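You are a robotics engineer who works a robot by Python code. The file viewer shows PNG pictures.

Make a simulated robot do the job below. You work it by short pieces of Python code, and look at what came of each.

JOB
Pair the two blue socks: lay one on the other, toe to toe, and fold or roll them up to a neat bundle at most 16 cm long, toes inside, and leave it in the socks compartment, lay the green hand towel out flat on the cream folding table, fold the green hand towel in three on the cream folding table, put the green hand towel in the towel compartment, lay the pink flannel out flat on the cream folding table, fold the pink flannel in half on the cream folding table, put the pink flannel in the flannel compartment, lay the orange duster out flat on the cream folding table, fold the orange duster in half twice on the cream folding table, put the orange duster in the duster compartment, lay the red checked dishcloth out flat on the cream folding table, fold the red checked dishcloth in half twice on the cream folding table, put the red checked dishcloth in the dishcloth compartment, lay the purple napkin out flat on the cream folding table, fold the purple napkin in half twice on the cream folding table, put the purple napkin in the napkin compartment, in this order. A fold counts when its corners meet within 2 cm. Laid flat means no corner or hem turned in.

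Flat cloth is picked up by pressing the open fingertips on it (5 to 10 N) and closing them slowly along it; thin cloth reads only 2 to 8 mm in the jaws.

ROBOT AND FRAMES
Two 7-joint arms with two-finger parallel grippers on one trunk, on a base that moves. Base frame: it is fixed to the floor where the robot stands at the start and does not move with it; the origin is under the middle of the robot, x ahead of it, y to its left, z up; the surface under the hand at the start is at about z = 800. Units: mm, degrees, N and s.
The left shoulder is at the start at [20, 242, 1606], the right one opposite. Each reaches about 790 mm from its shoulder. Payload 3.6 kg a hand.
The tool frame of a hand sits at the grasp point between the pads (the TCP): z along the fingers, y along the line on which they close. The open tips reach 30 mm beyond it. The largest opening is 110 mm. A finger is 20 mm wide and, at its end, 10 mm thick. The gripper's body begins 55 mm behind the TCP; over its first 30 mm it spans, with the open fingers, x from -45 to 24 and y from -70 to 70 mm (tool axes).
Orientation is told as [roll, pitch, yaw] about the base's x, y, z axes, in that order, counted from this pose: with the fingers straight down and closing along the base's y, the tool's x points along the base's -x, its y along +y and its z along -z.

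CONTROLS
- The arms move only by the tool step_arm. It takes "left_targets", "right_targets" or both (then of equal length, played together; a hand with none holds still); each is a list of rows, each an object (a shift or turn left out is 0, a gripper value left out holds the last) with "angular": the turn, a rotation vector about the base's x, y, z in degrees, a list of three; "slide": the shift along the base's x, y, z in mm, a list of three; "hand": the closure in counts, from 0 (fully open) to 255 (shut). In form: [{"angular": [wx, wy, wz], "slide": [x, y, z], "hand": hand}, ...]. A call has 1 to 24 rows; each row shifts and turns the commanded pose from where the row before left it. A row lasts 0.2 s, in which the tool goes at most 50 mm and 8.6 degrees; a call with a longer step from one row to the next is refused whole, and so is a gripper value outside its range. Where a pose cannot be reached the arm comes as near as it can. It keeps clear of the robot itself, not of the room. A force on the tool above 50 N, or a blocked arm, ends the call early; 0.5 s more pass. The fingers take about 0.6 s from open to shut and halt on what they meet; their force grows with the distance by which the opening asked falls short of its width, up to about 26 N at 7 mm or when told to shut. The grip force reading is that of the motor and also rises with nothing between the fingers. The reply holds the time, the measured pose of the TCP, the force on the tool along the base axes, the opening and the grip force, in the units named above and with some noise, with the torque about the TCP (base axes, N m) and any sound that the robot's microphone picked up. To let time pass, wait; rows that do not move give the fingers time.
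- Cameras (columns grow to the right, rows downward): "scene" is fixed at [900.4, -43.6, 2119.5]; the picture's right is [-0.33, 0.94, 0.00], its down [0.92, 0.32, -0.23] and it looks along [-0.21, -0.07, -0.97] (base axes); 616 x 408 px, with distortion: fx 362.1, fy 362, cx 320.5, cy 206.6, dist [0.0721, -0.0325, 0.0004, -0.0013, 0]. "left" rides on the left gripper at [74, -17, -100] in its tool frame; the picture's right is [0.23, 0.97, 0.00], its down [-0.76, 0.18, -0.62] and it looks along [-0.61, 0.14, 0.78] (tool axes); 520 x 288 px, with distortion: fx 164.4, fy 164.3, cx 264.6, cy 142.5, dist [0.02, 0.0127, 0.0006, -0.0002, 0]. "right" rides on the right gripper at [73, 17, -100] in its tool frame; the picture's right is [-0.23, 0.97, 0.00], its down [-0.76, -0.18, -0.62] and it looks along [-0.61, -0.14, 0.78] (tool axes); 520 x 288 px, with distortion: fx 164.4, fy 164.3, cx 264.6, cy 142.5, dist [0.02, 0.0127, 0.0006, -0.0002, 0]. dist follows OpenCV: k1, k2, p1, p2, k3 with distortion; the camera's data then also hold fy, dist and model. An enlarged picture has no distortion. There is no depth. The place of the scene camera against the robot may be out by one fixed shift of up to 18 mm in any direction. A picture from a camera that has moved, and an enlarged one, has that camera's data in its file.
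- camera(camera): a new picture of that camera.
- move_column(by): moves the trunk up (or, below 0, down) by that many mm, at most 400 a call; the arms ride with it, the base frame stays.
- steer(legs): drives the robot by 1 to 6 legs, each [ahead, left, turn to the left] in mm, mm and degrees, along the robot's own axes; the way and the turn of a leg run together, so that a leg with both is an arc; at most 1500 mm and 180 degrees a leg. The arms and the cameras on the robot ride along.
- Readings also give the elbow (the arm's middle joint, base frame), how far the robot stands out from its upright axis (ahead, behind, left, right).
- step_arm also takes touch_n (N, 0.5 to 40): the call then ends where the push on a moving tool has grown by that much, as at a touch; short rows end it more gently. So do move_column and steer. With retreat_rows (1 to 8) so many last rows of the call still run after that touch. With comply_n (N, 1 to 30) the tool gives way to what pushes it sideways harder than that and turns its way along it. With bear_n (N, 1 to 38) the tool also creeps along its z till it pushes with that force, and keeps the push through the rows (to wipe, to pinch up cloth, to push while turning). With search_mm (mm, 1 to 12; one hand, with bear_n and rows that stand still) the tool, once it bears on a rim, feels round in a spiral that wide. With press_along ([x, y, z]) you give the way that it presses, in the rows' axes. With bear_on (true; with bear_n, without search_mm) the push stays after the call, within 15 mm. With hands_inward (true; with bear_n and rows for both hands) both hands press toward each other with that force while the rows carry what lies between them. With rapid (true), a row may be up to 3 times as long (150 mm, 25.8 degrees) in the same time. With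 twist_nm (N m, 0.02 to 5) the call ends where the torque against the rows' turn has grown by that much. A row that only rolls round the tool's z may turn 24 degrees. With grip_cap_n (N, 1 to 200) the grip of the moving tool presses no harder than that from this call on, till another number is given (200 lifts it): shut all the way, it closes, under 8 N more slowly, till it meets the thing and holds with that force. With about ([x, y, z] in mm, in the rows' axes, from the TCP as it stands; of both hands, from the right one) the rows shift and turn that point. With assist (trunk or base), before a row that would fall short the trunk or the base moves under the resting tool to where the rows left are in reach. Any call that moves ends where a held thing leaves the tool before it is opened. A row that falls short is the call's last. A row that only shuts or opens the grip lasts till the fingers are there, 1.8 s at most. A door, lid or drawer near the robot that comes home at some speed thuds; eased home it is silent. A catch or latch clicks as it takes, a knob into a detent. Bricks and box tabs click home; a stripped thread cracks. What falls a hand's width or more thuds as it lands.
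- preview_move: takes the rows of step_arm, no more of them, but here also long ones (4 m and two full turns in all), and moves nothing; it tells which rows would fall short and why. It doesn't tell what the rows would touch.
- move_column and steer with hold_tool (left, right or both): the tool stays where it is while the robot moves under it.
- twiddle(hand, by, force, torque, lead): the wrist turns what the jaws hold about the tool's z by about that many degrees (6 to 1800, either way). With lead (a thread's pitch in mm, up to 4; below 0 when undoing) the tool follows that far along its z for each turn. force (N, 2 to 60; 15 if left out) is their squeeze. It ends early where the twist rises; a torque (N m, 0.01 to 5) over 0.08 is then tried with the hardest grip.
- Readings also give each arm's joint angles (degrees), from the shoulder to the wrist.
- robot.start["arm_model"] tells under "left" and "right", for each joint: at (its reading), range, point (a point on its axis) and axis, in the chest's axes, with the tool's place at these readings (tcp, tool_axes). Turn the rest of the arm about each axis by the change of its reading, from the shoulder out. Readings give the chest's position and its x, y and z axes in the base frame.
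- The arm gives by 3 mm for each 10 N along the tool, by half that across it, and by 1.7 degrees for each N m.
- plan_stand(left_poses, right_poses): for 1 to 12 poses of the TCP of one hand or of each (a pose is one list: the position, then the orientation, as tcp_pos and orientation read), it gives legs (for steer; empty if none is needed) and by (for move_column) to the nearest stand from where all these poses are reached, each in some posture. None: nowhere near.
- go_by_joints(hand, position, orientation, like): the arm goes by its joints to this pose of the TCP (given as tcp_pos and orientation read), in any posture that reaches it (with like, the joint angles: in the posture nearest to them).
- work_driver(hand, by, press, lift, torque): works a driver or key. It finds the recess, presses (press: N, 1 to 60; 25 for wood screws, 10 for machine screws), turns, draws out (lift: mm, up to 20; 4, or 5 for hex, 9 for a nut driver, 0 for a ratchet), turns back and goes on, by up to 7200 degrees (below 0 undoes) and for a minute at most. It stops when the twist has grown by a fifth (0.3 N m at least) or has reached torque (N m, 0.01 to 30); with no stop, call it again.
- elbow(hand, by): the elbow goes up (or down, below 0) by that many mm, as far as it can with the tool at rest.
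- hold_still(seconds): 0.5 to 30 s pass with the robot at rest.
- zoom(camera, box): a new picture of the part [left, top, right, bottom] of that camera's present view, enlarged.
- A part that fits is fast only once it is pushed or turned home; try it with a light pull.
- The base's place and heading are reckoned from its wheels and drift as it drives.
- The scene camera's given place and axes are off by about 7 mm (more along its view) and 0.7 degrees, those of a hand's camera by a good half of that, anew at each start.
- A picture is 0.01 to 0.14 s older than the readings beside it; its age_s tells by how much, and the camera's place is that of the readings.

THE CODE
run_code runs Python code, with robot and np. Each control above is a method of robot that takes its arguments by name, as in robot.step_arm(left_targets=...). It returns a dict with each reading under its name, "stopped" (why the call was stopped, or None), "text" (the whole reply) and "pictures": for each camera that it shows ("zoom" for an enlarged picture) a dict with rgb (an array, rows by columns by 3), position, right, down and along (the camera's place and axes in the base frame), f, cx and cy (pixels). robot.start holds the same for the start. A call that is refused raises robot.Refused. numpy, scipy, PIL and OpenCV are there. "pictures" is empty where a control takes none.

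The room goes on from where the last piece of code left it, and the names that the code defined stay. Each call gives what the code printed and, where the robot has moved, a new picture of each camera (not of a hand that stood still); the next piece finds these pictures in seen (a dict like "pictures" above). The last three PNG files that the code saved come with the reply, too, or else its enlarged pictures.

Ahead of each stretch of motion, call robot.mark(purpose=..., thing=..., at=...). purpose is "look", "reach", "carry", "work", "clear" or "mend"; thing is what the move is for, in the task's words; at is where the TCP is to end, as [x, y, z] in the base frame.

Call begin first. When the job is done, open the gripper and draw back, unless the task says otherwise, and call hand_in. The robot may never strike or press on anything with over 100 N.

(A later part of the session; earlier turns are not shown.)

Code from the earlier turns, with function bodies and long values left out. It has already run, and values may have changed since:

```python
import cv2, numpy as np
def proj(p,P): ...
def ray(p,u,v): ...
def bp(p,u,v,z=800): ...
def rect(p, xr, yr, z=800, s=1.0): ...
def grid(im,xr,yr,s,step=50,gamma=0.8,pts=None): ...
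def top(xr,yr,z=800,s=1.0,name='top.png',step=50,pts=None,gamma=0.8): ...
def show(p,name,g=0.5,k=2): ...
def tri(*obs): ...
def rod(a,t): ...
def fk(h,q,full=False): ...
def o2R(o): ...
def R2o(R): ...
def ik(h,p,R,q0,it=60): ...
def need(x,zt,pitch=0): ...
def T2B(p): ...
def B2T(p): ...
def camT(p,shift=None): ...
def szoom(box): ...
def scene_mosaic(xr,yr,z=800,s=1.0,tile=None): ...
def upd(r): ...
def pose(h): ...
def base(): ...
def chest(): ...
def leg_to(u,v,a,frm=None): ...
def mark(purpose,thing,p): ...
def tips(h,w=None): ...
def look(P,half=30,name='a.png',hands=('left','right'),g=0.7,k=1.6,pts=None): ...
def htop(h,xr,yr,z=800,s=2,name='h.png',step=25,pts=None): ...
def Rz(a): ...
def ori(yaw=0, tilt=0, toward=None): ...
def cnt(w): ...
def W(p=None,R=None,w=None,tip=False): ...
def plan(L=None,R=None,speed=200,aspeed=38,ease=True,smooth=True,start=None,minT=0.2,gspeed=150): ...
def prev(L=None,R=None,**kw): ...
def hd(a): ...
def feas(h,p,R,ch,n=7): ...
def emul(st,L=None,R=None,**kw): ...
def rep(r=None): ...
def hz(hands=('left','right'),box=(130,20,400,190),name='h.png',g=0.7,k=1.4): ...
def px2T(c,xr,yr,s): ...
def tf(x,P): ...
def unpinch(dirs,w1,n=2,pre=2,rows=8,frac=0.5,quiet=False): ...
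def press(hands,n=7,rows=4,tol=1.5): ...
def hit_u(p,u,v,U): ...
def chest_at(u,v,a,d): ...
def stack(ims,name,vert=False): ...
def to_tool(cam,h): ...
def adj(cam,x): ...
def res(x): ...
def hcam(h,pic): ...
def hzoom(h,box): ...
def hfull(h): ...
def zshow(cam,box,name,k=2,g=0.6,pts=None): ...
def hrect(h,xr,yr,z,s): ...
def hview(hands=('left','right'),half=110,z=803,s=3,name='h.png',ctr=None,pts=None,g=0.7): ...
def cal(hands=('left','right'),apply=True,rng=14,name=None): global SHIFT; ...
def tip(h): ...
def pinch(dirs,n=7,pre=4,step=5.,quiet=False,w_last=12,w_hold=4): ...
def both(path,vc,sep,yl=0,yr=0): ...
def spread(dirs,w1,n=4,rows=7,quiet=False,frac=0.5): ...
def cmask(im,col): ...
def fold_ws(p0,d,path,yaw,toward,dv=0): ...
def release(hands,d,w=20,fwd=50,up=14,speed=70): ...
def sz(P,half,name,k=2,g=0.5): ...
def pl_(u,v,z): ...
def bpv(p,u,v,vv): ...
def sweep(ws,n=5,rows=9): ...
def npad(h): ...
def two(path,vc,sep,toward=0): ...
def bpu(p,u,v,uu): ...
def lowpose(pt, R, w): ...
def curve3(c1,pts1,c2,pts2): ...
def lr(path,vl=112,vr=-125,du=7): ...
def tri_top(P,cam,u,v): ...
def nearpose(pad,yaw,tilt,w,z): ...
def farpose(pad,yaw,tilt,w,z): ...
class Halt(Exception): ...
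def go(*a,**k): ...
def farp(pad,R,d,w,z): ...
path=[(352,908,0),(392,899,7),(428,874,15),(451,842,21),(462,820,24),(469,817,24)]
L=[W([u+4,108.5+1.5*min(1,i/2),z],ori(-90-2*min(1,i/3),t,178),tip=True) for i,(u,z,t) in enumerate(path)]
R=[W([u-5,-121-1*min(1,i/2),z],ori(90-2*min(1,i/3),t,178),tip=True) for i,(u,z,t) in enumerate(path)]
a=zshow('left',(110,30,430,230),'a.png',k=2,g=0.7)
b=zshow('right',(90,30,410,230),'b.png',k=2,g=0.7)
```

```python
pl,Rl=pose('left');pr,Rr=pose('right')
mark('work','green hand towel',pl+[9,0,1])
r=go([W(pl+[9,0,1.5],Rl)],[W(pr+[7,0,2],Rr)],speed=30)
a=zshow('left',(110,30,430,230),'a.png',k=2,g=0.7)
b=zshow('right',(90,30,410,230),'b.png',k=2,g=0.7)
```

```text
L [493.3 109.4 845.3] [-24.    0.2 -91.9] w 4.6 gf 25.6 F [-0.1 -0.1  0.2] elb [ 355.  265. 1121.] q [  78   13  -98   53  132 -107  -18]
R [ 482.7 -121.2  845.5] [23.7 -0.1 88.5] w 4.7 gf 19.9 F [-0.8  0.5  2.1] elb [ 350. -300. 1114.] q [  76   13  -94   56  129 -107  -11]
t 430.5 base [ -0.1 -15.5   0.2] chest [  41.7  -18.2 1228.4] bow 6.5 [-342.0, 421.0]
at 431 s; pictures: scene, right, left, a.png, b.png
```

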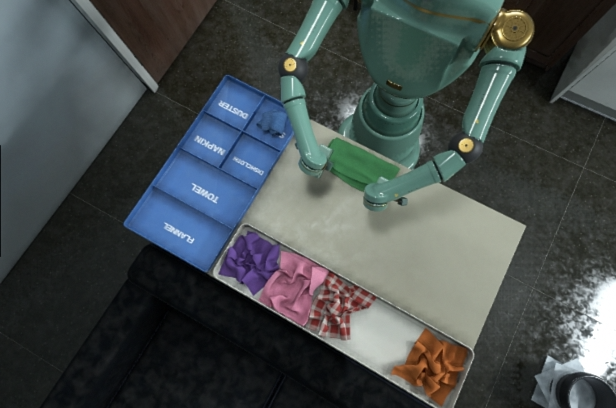

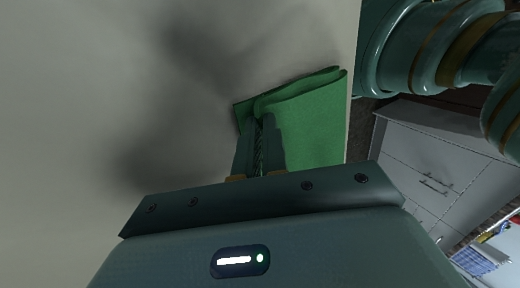

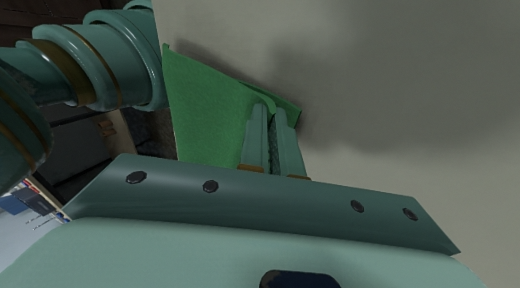

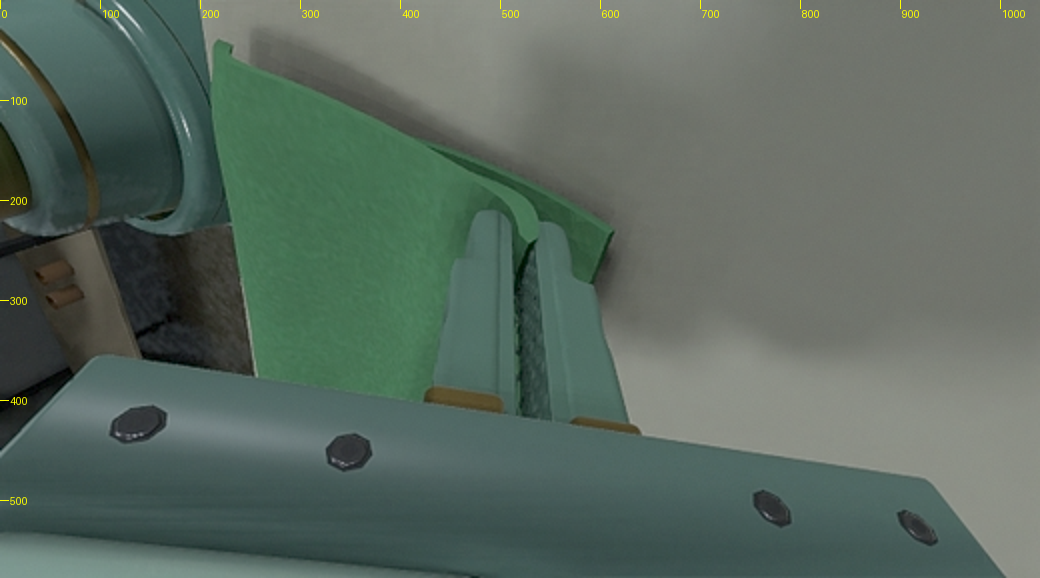

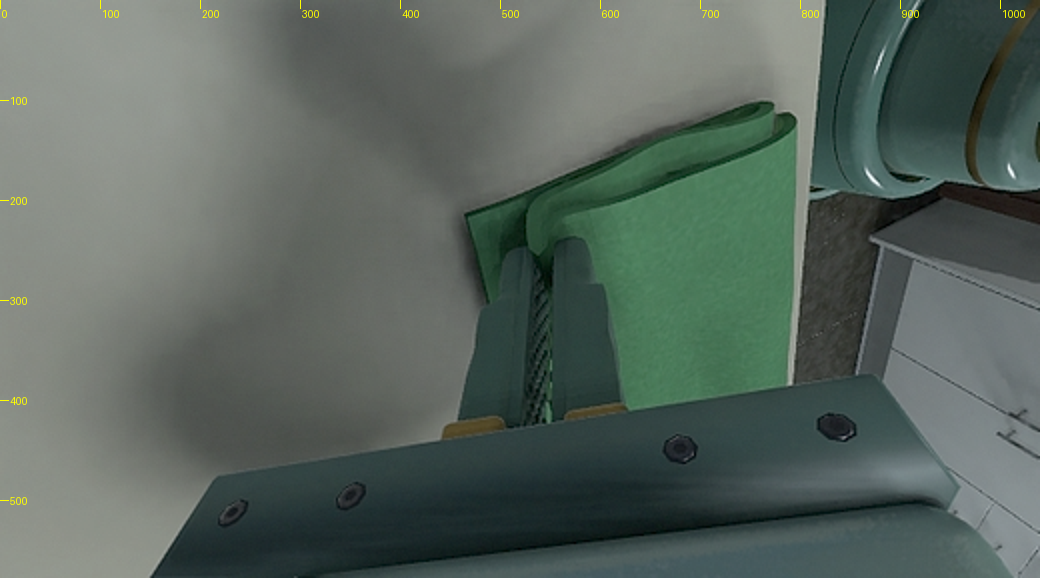

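```python
b=zshow('right',(290,45,370,100),'b.png',k=2,g=0.6)
a=zshow('left',(135,25,215,80),'a.png',k=2,g=0.6)
top((330,530),(-180,180),z=808,s=3.2,name='top.png',step=20)
```

```text
at 431 s; pictures: b.png, a.png, top.png
```

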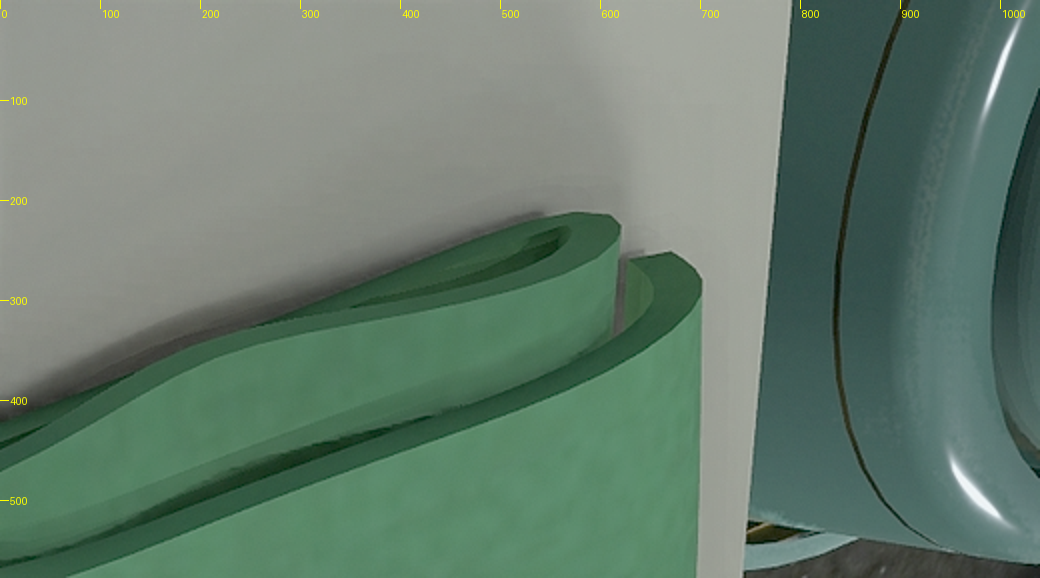

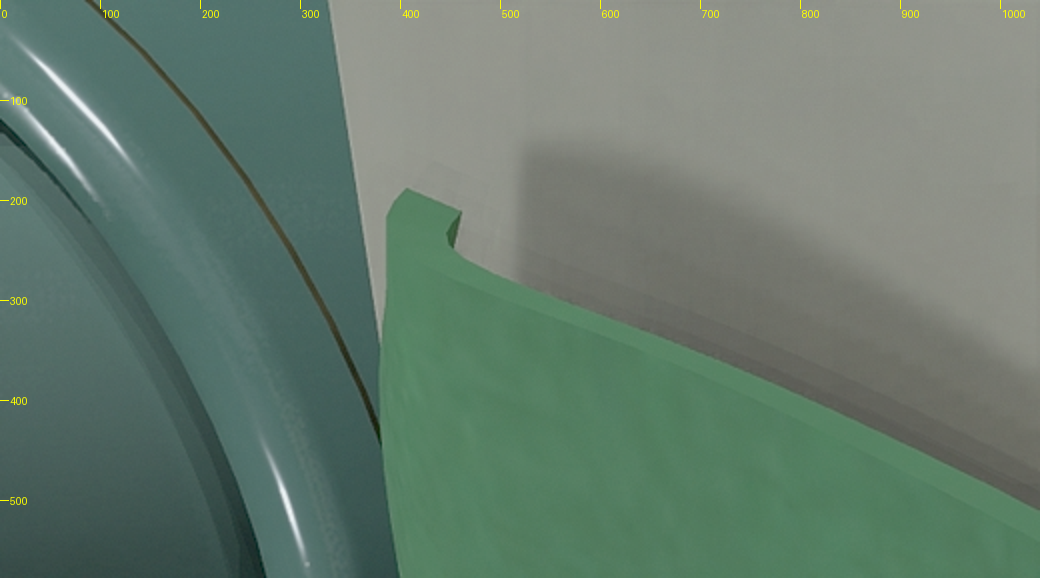

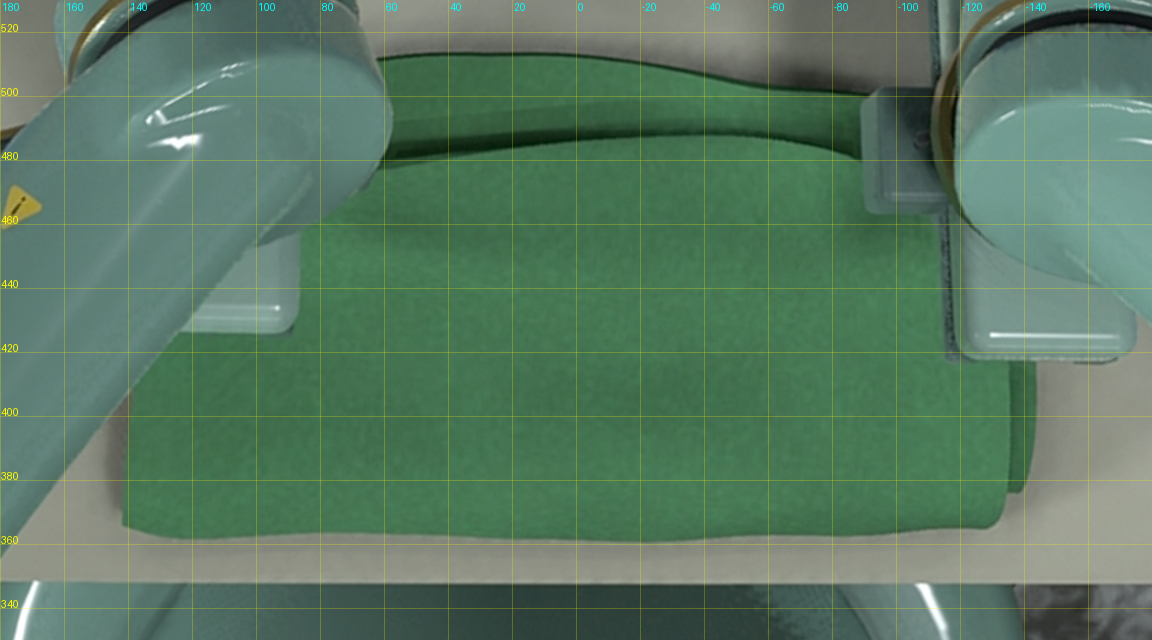

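```python
print(b['position'],a['position'])
print('flap end',bp(b,650,256,802))
for q in [(400,290),(480,250),(540,228),(575,220),(596,232),(590,256),(540,283),(450,305),(300,325)]:
    print(q,bpv(b,*q,-139).round(1),bpv(b,*q,-142).round(1))
for q in [(650,256),(672,275),(675,305),(640,340),(580,375),(450,425),(300,478)]:
    print(q,bpv(b,*q,-130).round(1),bpv(b,*q,-133).round(1))
print('left flap end',bp(a,433,200,802))
```

```text
[ 503.3 -203.9  945.6] [517.6 179.6 938.9]
flap end [ 365.7 -132.9  802. ]
(400, 290) [ 393.6 -139.   798.8] [ 398.6 -142.   805.6]
(480, 250) [ 383.1 -139.   797.7] [ 388.6 -142.   804.5]
(540, 228) [ 376.5 -139.   798.6] [ 382.4 -142.   805.4]
(575, 220) [ 373.6 -139.   800.2] [ 379.6 -142.   806.9]
(596, 232) [ 375.1 -139.   804.8] [ 381.  -142.   811.3]
(590, 256) [ 379.7 -139.   809.1] [ 385.4 -142.   815.4]
(540, 283) [ 386.4 -139.   810. ] [ 391.8 -142.   816.3]
(450, 305) [ 393.8 -139.   806.5] [ 398.9 -142.   812.9]
(300, 325) [ 404.  -139.   796.9] [ 408.6 -142.   803.7]
(650, 256) [ 360. -130.  796.] [ 365.8 -133.   802.1]
(672, 275) [ 362.8 -130.   802.1] [ 368.5 -133.   807.9]
(675, 305) [ 368.2 -130.   808.2] [ 373.7 -133.   813.8]
(640, 340) [ 375.9 -130.   811.7] [ 381.1 -133.   817.2]
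(580, 375) [ 384.3 -130.   813.1] [ 389.2 -133.   818.5]
(450, 425) [ 398.2 -130.   811.4] [ 402.4 -133.   816.9]
(300, 478) [ 413.3 -130.   808.7] [ 417.  -133.   814.2]
left flap end [359.9 137.7 802. ]
at 431 s; pictures: none, as the robot has not moved
```

```python
pl,Rl=pose('left');pr,Rr=pose('right')
mark('work','green hand towel',pl+[-9,-16,32])
r=go([W(pl+[-4,-2,18],Rl),W(pl+[-9,-16,32],Rl)],[W(pr+[-3,-2,18],Rr),W(pr+[-7,-16,32],Rr)],speed=50)
a=zshow('left',(110,30,430,230),'a.png',k=2,g=0.7)
b=zshow('right',(90,30,410,230),'b.png',k=2,g=0.7)
top((330,530),(-180,180),z=808,s=3.2,name='top.png',step=20)
```

```text
L [485.1  93.9 876. ] [-24.    0.2 -91.9] w 4.6 gf 26.2 F [-0.  -0.4 -0.2] elb [ 358.  278. 1139.] q [  81   15  -98   61  135 -109  -11]
R [ 476.3 -137.2  877.2] [23.5 -0.1 88.5] w 4.4 gf 19.4 F [-0.7  0.5  0.7] elb [ 350. -334. 1133.] q [  79   19  -94   66  132 -109   -6]
t 432.0 base [ -0.1 -15.5   0.3] chest [  41.9  -18.2 1228.4] bow 6.5 [-342.0, 421.0]
at 432 s; pictures: scene, right, left, a.png, b.png, top.png
```

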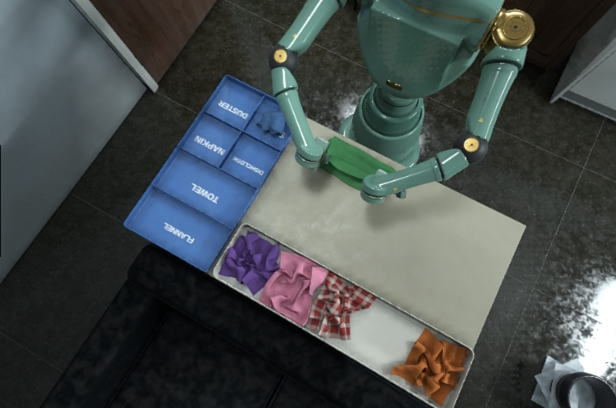

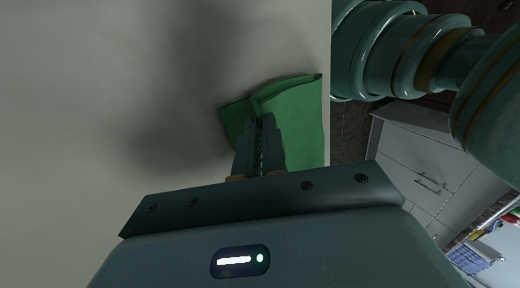

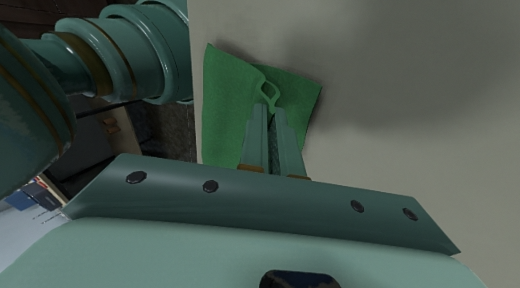

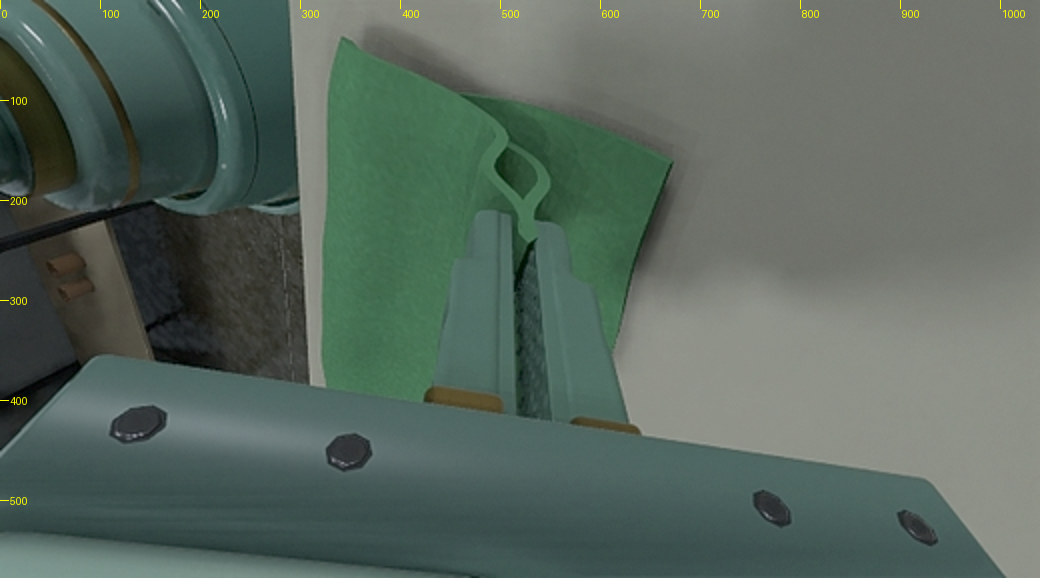

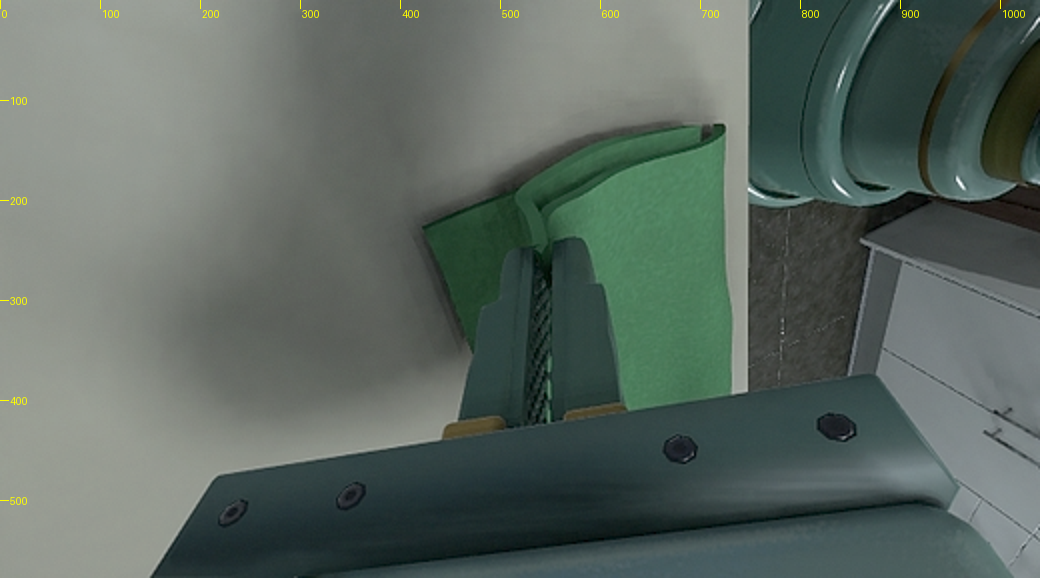

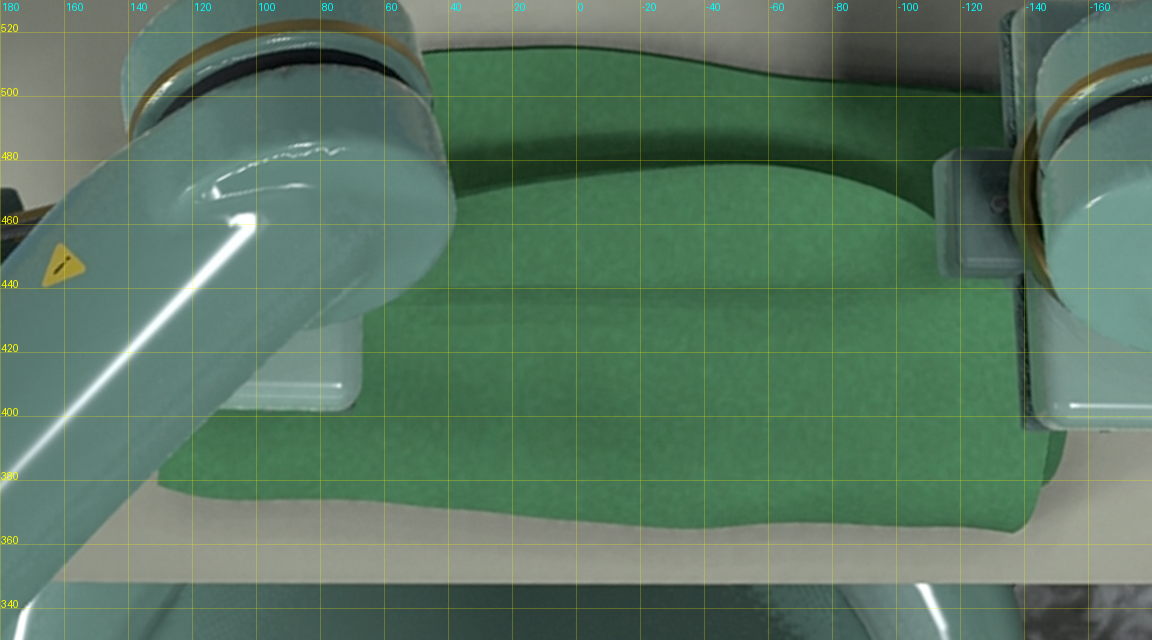

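```python
print('B left',bp(a,672,161,804.5),'B right',bp(b,423,227,804.5))
print('bottom left edge',bp(a,480,94,804.5),bp(a,560,115,804.5),'bottom right edge',bp(b,510,190,804.5))
print(tip('left'),tip('right'))
b=zshow('right',(265,55,345,110),'b.png',k=2,g=0.6)
a=zshow('left',(190,30,290,100),'a.png',k=2,g=0.6)
```

```text
B left [503.  123.  804.5] B right [ 494.9 -150.9  804.5]
bottom left edge [432.3 124.4 804.5] [462.7 125.9 804.5] bottom right edge [ 459.4 -150.9  804.5]
[472.9  94.4 848.6] [ 464.3 -136.8  849.7]
at 432 s; pictures: b.png, a.png
```

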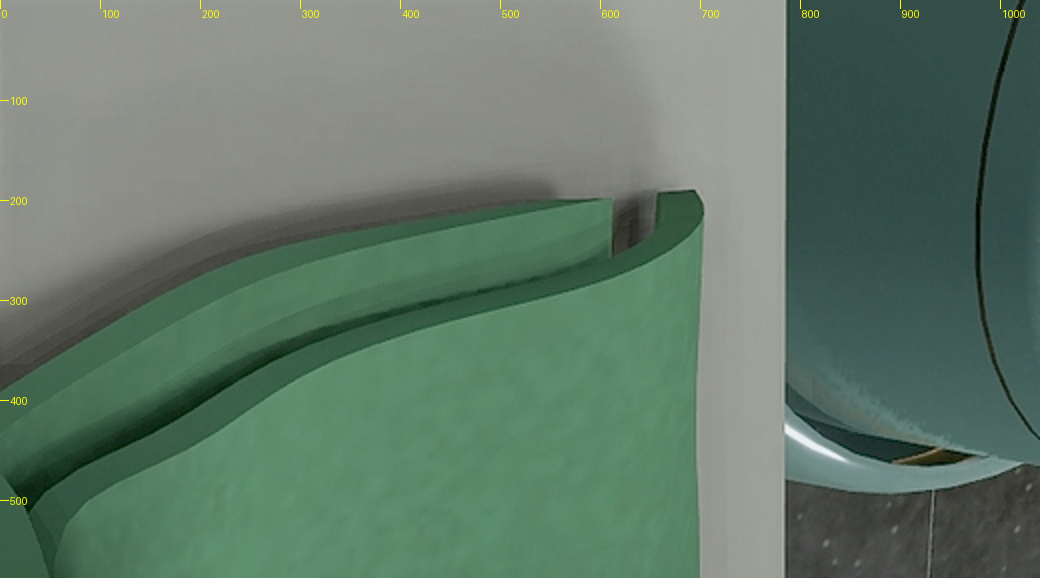

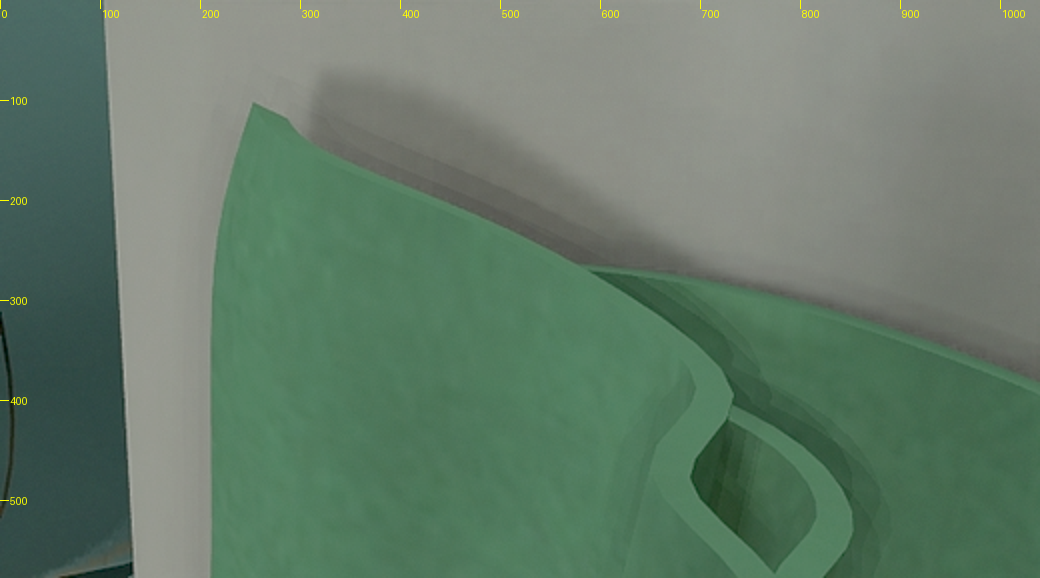

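```python
pl,Rl=pose('left');pr,Rr=pose('right')
mark('work','green hand towel',pl+[18,2,-26])
r=go([W(pl+[10,1,-8],Rl),W(pl+[18,2,-26],Rl)],[W(pr+[11,1,-8],Rr),W(pr+[19,2,-26],Rr)],speed=40)
a=zshow('left',(110,30,430,230),'a.png',k=2,g=0.7)
b=zshow('right',(90,30,410,230),'b.png',k=2,g=0.7)
top((330,530),(-180,180),z=808,s=3.2,name='top.png',step=20)
```

```text
L [502.3  95.7 852.3] [-24.    0.1 -91.9] w 4.6 gf 26.2 F [ 1.   0.3 -0.7] elb [ 355.  247. 1125.] q [  78   10  -97   48  132 -109  -18]
R [ 497.1 -136.6  852.1] [23.6 -0.1 88.4] w 4.4 gf 19.2 F [0.7 0.9 1.4] elb [ 353. -301. 1118.] q [  76   13  -93   54  130 -109  -13]
t 433.5 base [ -0.1 -15.5   0.2] chest [  42.   -18.3 1228.4] bow 6.5 [-342.0, 421.0]
at 434 s; pictures: scene, right, left, a.png, b.png, top.png
```

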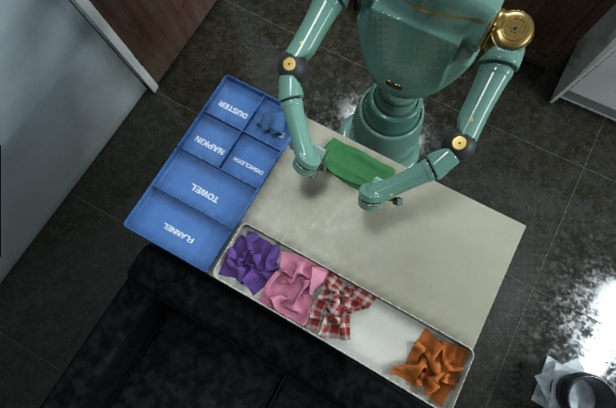

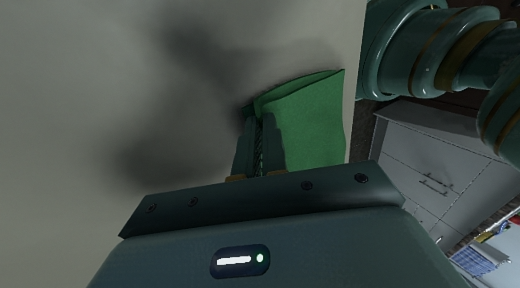

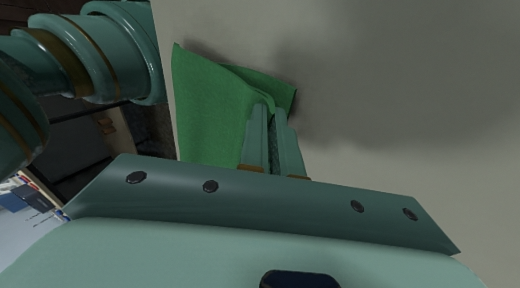

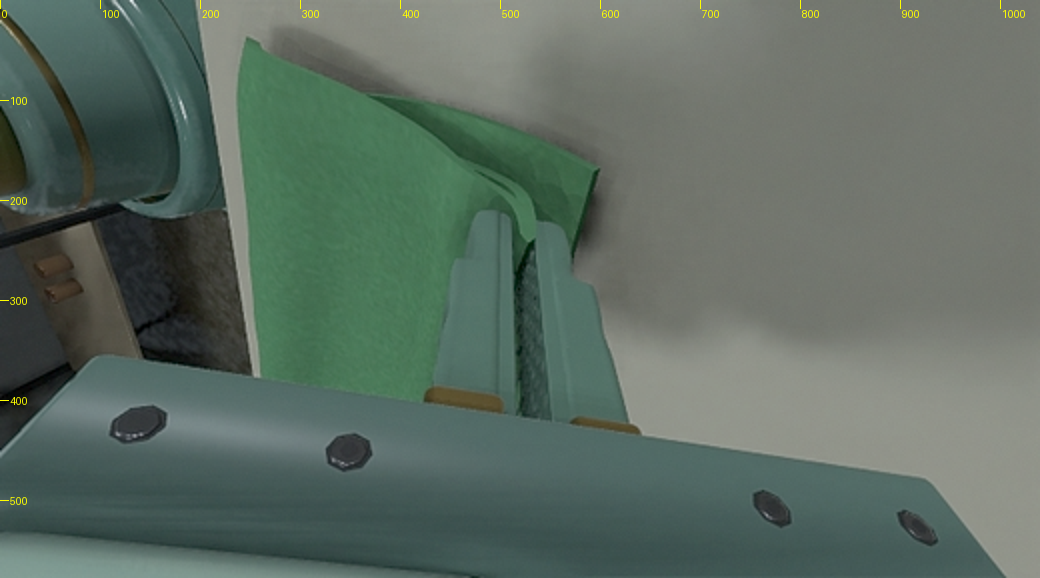

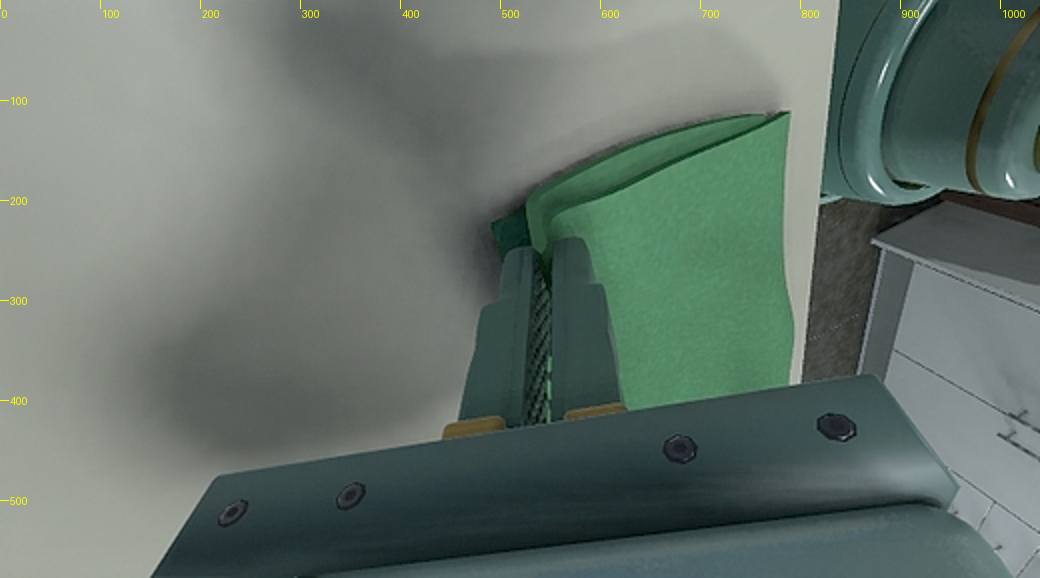

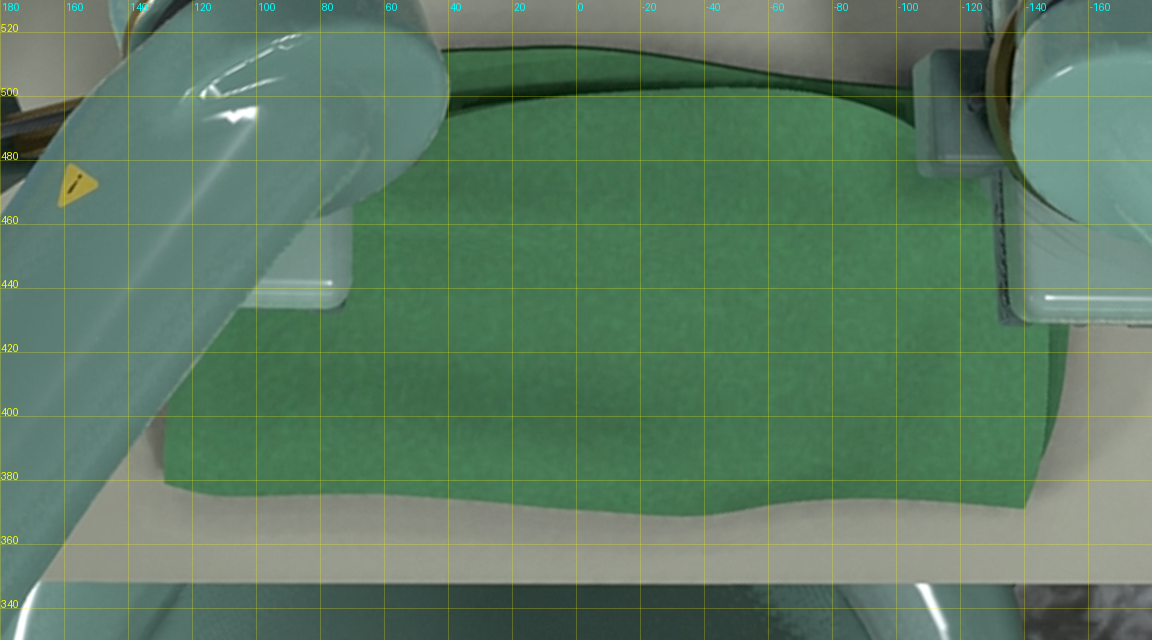

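```python
print('B left',bp(a,599,168,804.5),'B right',bp(b,492,222,804.5))
print(tip('left'),tip('right'))
for z in (810,820,828): print(z,'spine left edge',bp(a,520,195,z),'spine right edge',bp(b,530,205,z))
print('A right',tri_top([371,-140,808],b,790,112),'A left',tri_top([379,129,808],a,247,38))
b=zshow('right',(280,45,360,100),'b.png',k=2,g=0.6)
a=zshow('left',(165,25,265,95),'a.png',k=2,g=0.6)
```

```text
B left [504.  122.  804.5] B right [ 495.3 -151.4  804.5]
[490.1  96.2 824.9] [ 485.1 -136.2  824.6]
810 spine left edge [484.  108.2 810. ] spine right edge [ 482.6 -154.   810. ]
820 spine left edge [487.1 112.4 820. ] spine right edge [ 485.1 -158.4  820. ]
828 spine left edge [489.6 115.7 828. ] spine right edge [ 487. -162.  828.]
A right (array([ 367.6, -141.4,  799.3]), 0.1) A left (array([381.3, 128. , 812.4]), 1.0)
at 434 s; pictures: b.png, a.png
```

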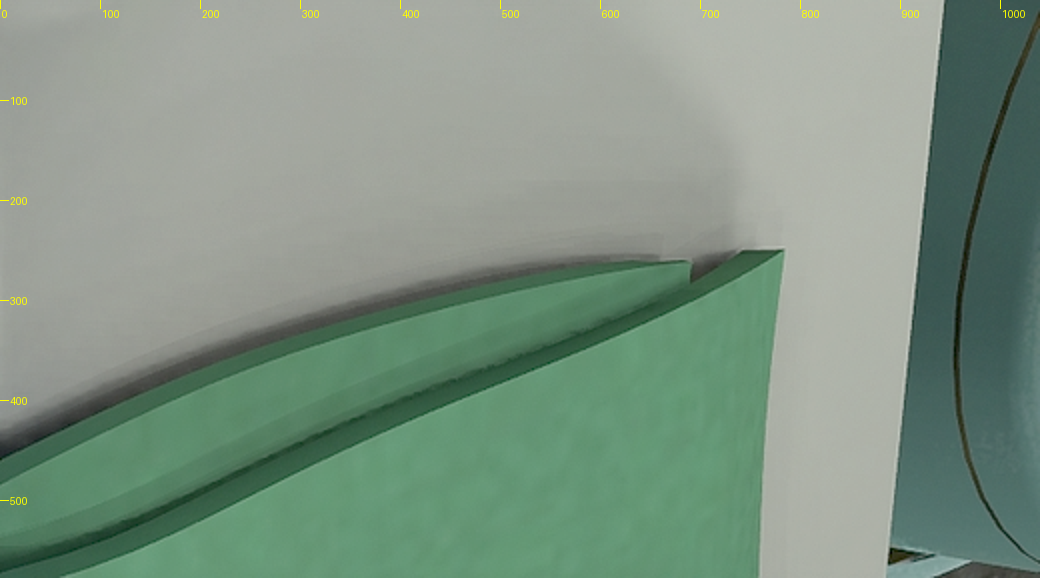

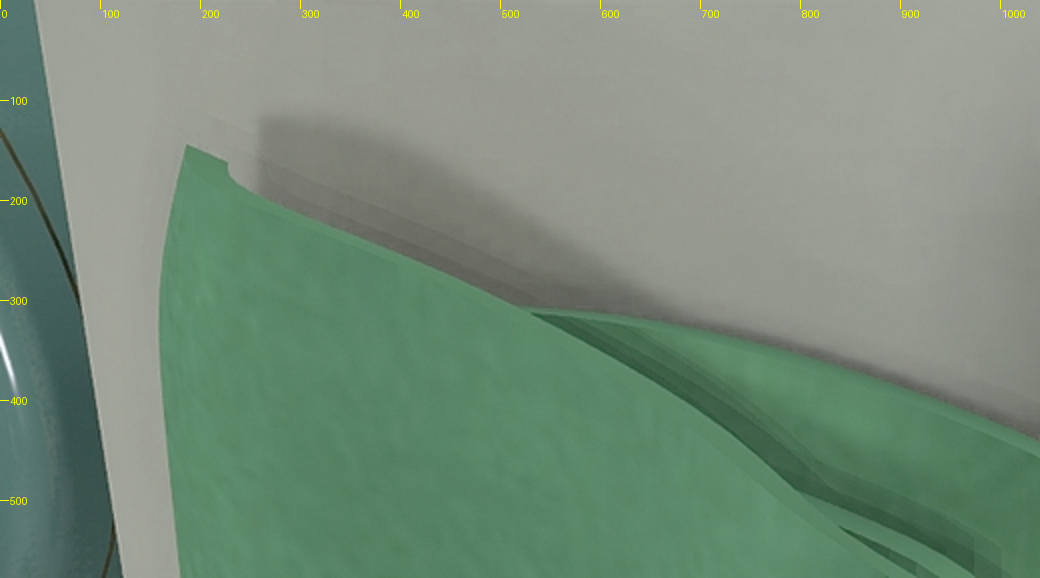

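```python
pl,Rl=pose('left');pr,Rr=pose('right')
mark('work','green hand towel',pl+[2,11,-5])
r=go([W(pl+[1,11,-1],Rl),W(pl+[2,11,-5],Rl)],[W(pr+[-1,9,-1],Rr),W(pr+[0,9,-5],Rr)],speed=35,quiet=True)
pl,Rl=pose('left');pr,Rr=pose('right')
mark('clear','green hand towel',pl+[35,0,55])
R1=ori(-90,10,180);R2=ori(90,10,180)
r=go([W(pl,Rl,14),W(pl+[6,0,1],Rl,24),W(pl+[16,0,5],Rl,26),W(pl+[35,0,55],R1,45)],[W(pr,Rr,14),W(pr+[6,0,1],Rr,24),W(pr+[16,0,5],Rr,26),W(pr+[35,0,55],R2,45)],speed=[40,40,50,120],gspeed=45)
a=zshow('left',(110,10,430,210),'a.png',k=2,g=0.7)
b=zshow('right',(90,10,410,210),'b.png',k=2,g=0.7)
top((330,530),(-180,180),z=808,s=3.2,name='top.png',step=20)
```

```text
L [540.7 107.7 900.5] [-10.    0.2 -90.2] w 45.2 gf 0.1 F [0.9 0.3 0. ] elb [ 359.  290. 1164.] q [ 85  17 -98  62 123 -99 -15]
R [ 531.1 -126.1  900.6] [10.1  0.2 90. ] w 45.2 gf 0.0 F [ 0.1 -0.8 -0.6] elb [ 358. -316. 1148.] q [  82   16  -92   64  120 -103  -10]
t 436.8 base [ -0.1 -15.5   0.2] chest [  42.6  -17.4 1229.5] bow 6.4 [-342.0, 421.0]
at 437 s; pictures: scene, right, left, a.png, b.png, top.png
```

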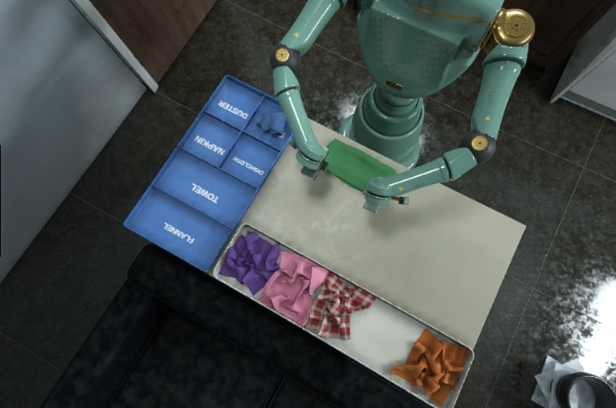

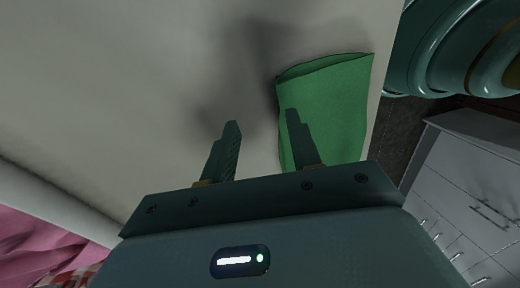

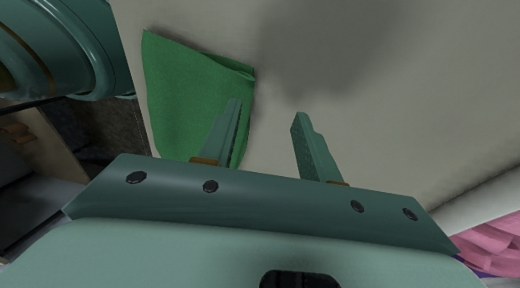

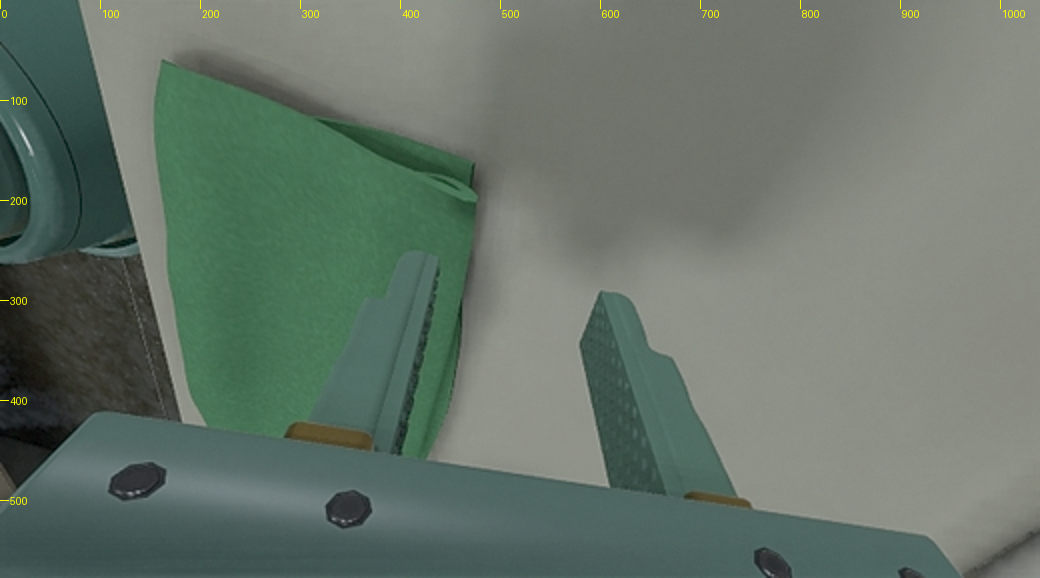

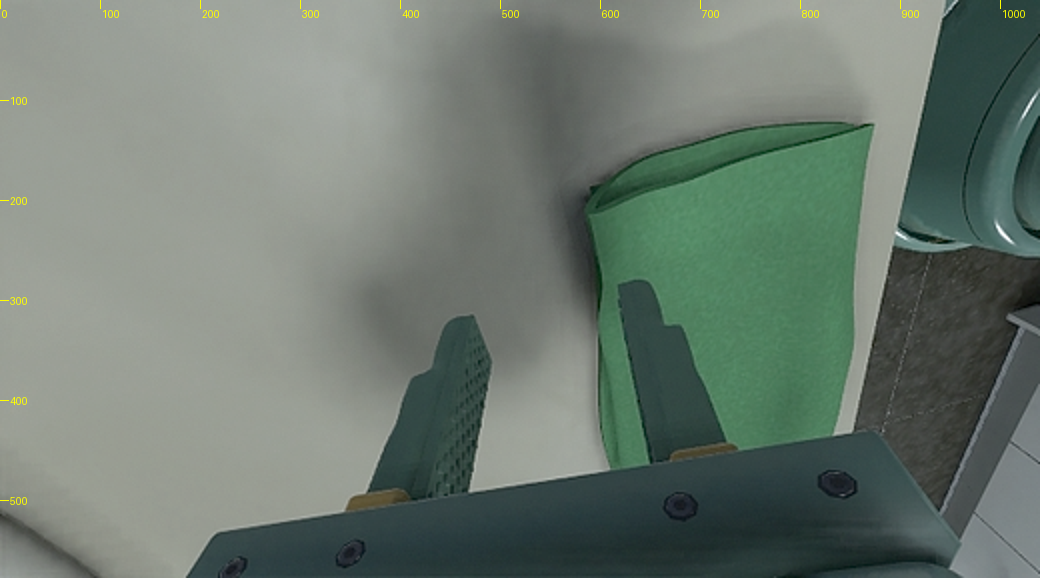

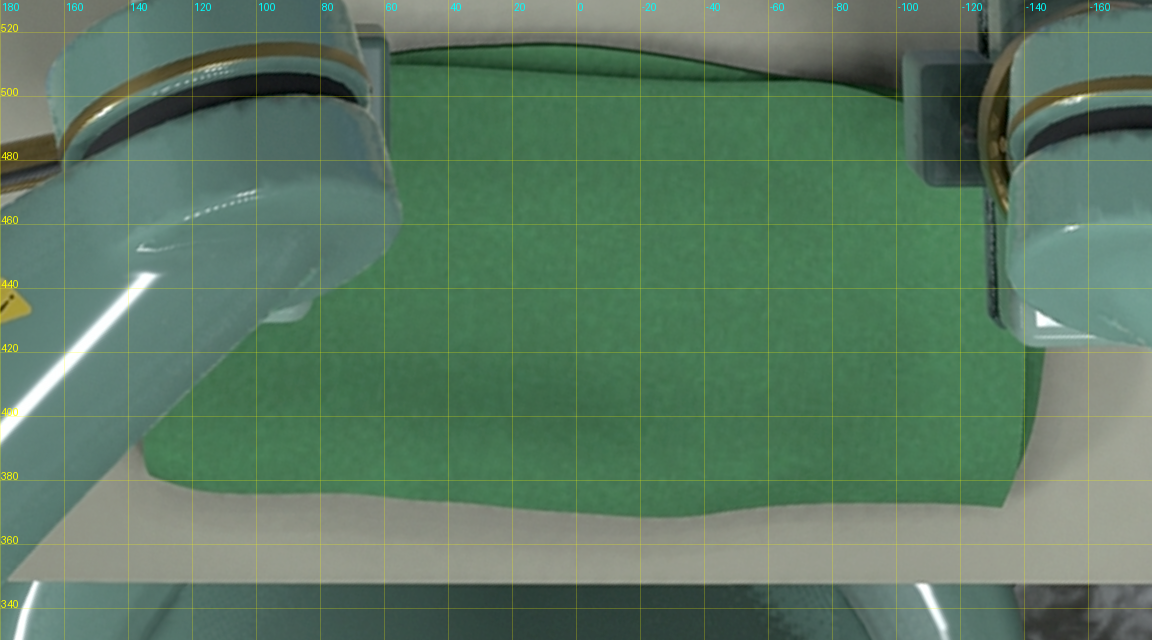

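```python
print('B left',bp(a,474,163,804.5),'nose left',bp(a,477,198,809))
print('B right',bp(b,592,186,804.5),'nose right',bp(b,588,210,809))
print('A right',tri_top([372,-133,808],b,873,125),'A left',tri_top([382,133,808],a,163,60))
b=zshow('right',(265,35,385,105),'b.png',k=2,g=0.6)
a=zshow('left',(130,20,270,100),'a.png',k=2,g=0.6)
z=sz([400,-135,808],14,'c.png',k=1.6,g=0.6)
```

```text
B left [504.7 127.4 804.5] nose left [509.1 116.3 809. ]
B right [ 493.6 -144.7  804.5] nose right [ 497.9 -137.3  809. ]
A right (array([ 369.1, -134.1,  799.8]), 0.5) A left (array([381.6, 132.6, 805.9]), 0.6)
at 437 s; pictures: b.png, a.png, c.png
```

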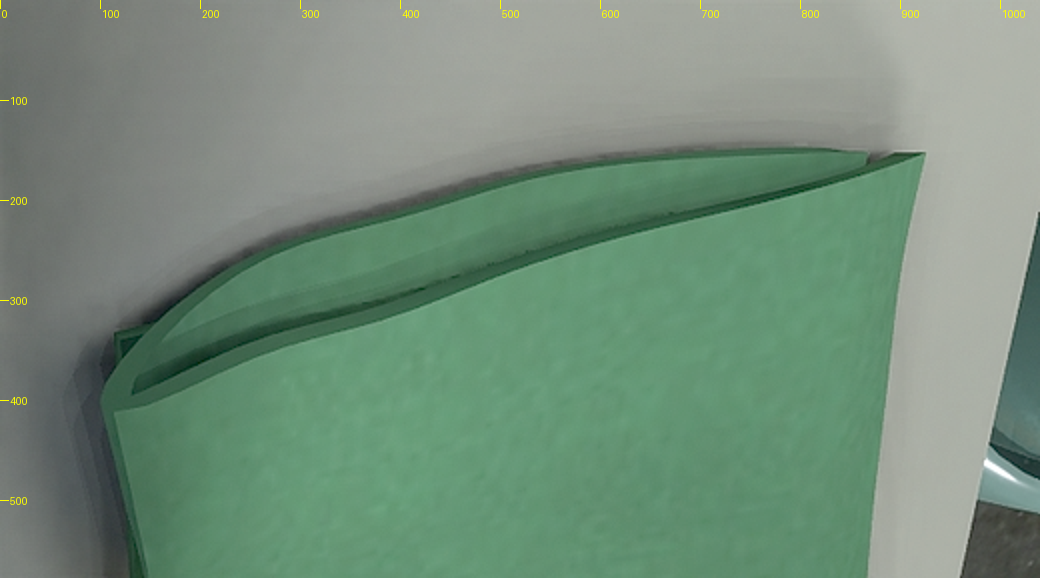

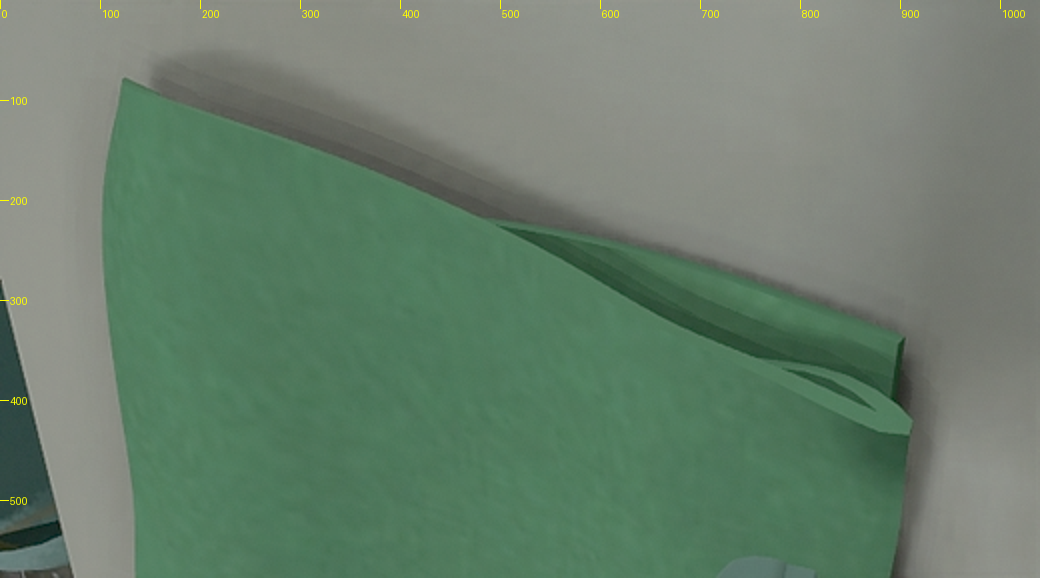

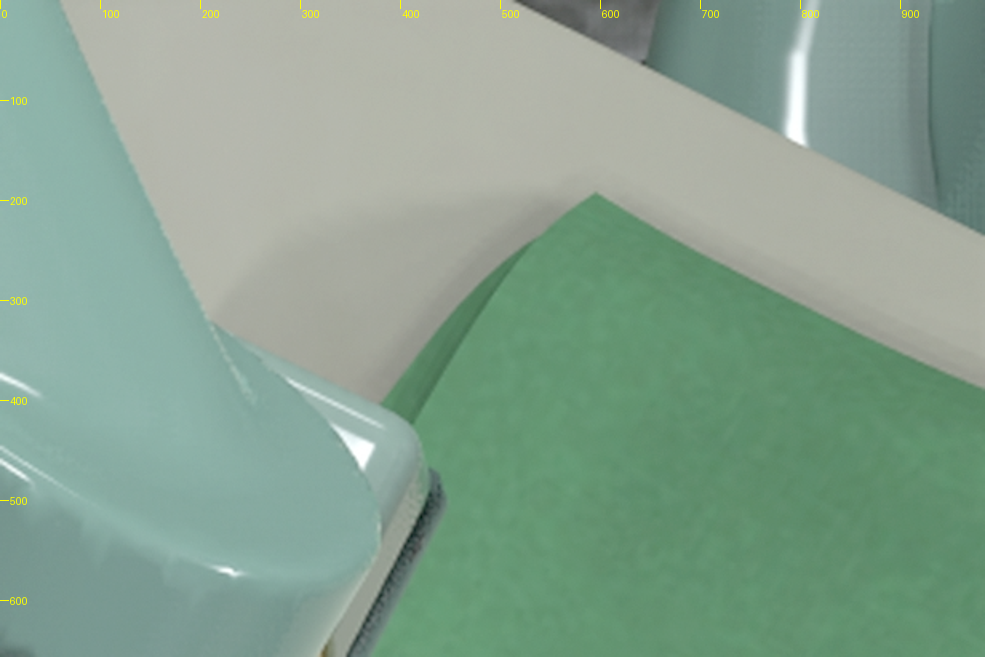

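```python
RL=ori(-6,0);RR=ori(-2,0)
tl=np.array([376.,103.5,832]);tr=np.array([368.,-105,832])
mark('reach','green hand towel',tl+[0,0,30])
L=[W([440,112,868],ori(-40,4,180),44,tip=True),W(tl,RL,44,tip=True)]
R=[W([435,-118,868],ori(38,4,180),44,tip=True),W(tr,RR,44,tip=True)]
print(prev(L,R))
r=go(L,R,speed=150)
hview(half=70,z=804,s=4.2,name='h.png')
a=zshow('left',(130,20,400,190),'a.png',k=2,g=0.7)
b=zshow('right',(130,20,400,190),'b.png',k=2,g=0.7)
```

```text
(14, 'every row is in reach')
L [377.1 100.6 863.1] [ 0.1 -0.3 -6.3] w 44.6 gf 0.1 F [0.2 0.  0.2] elb [ 339.  356. 1183.] q [  90   30 -117  113   93  -77  104]
R [ 369.9 -105.4  861.5] [ 0.   0.  -1.8] w 44.4 gf 0.1 F [-0.7 -0.4 -0.2] elb [ 347. -373. 1163.] q [  86   26 -112  112   94  -82  117]
t 440.1 base [ -0.1 -15.5   0.2] chest [  42.5  -17.6 1229.5] bow 6.4 [-342.0, 421.0]
at 440 s; pictures: scene, right, left, h.png, a.png, b.png
```

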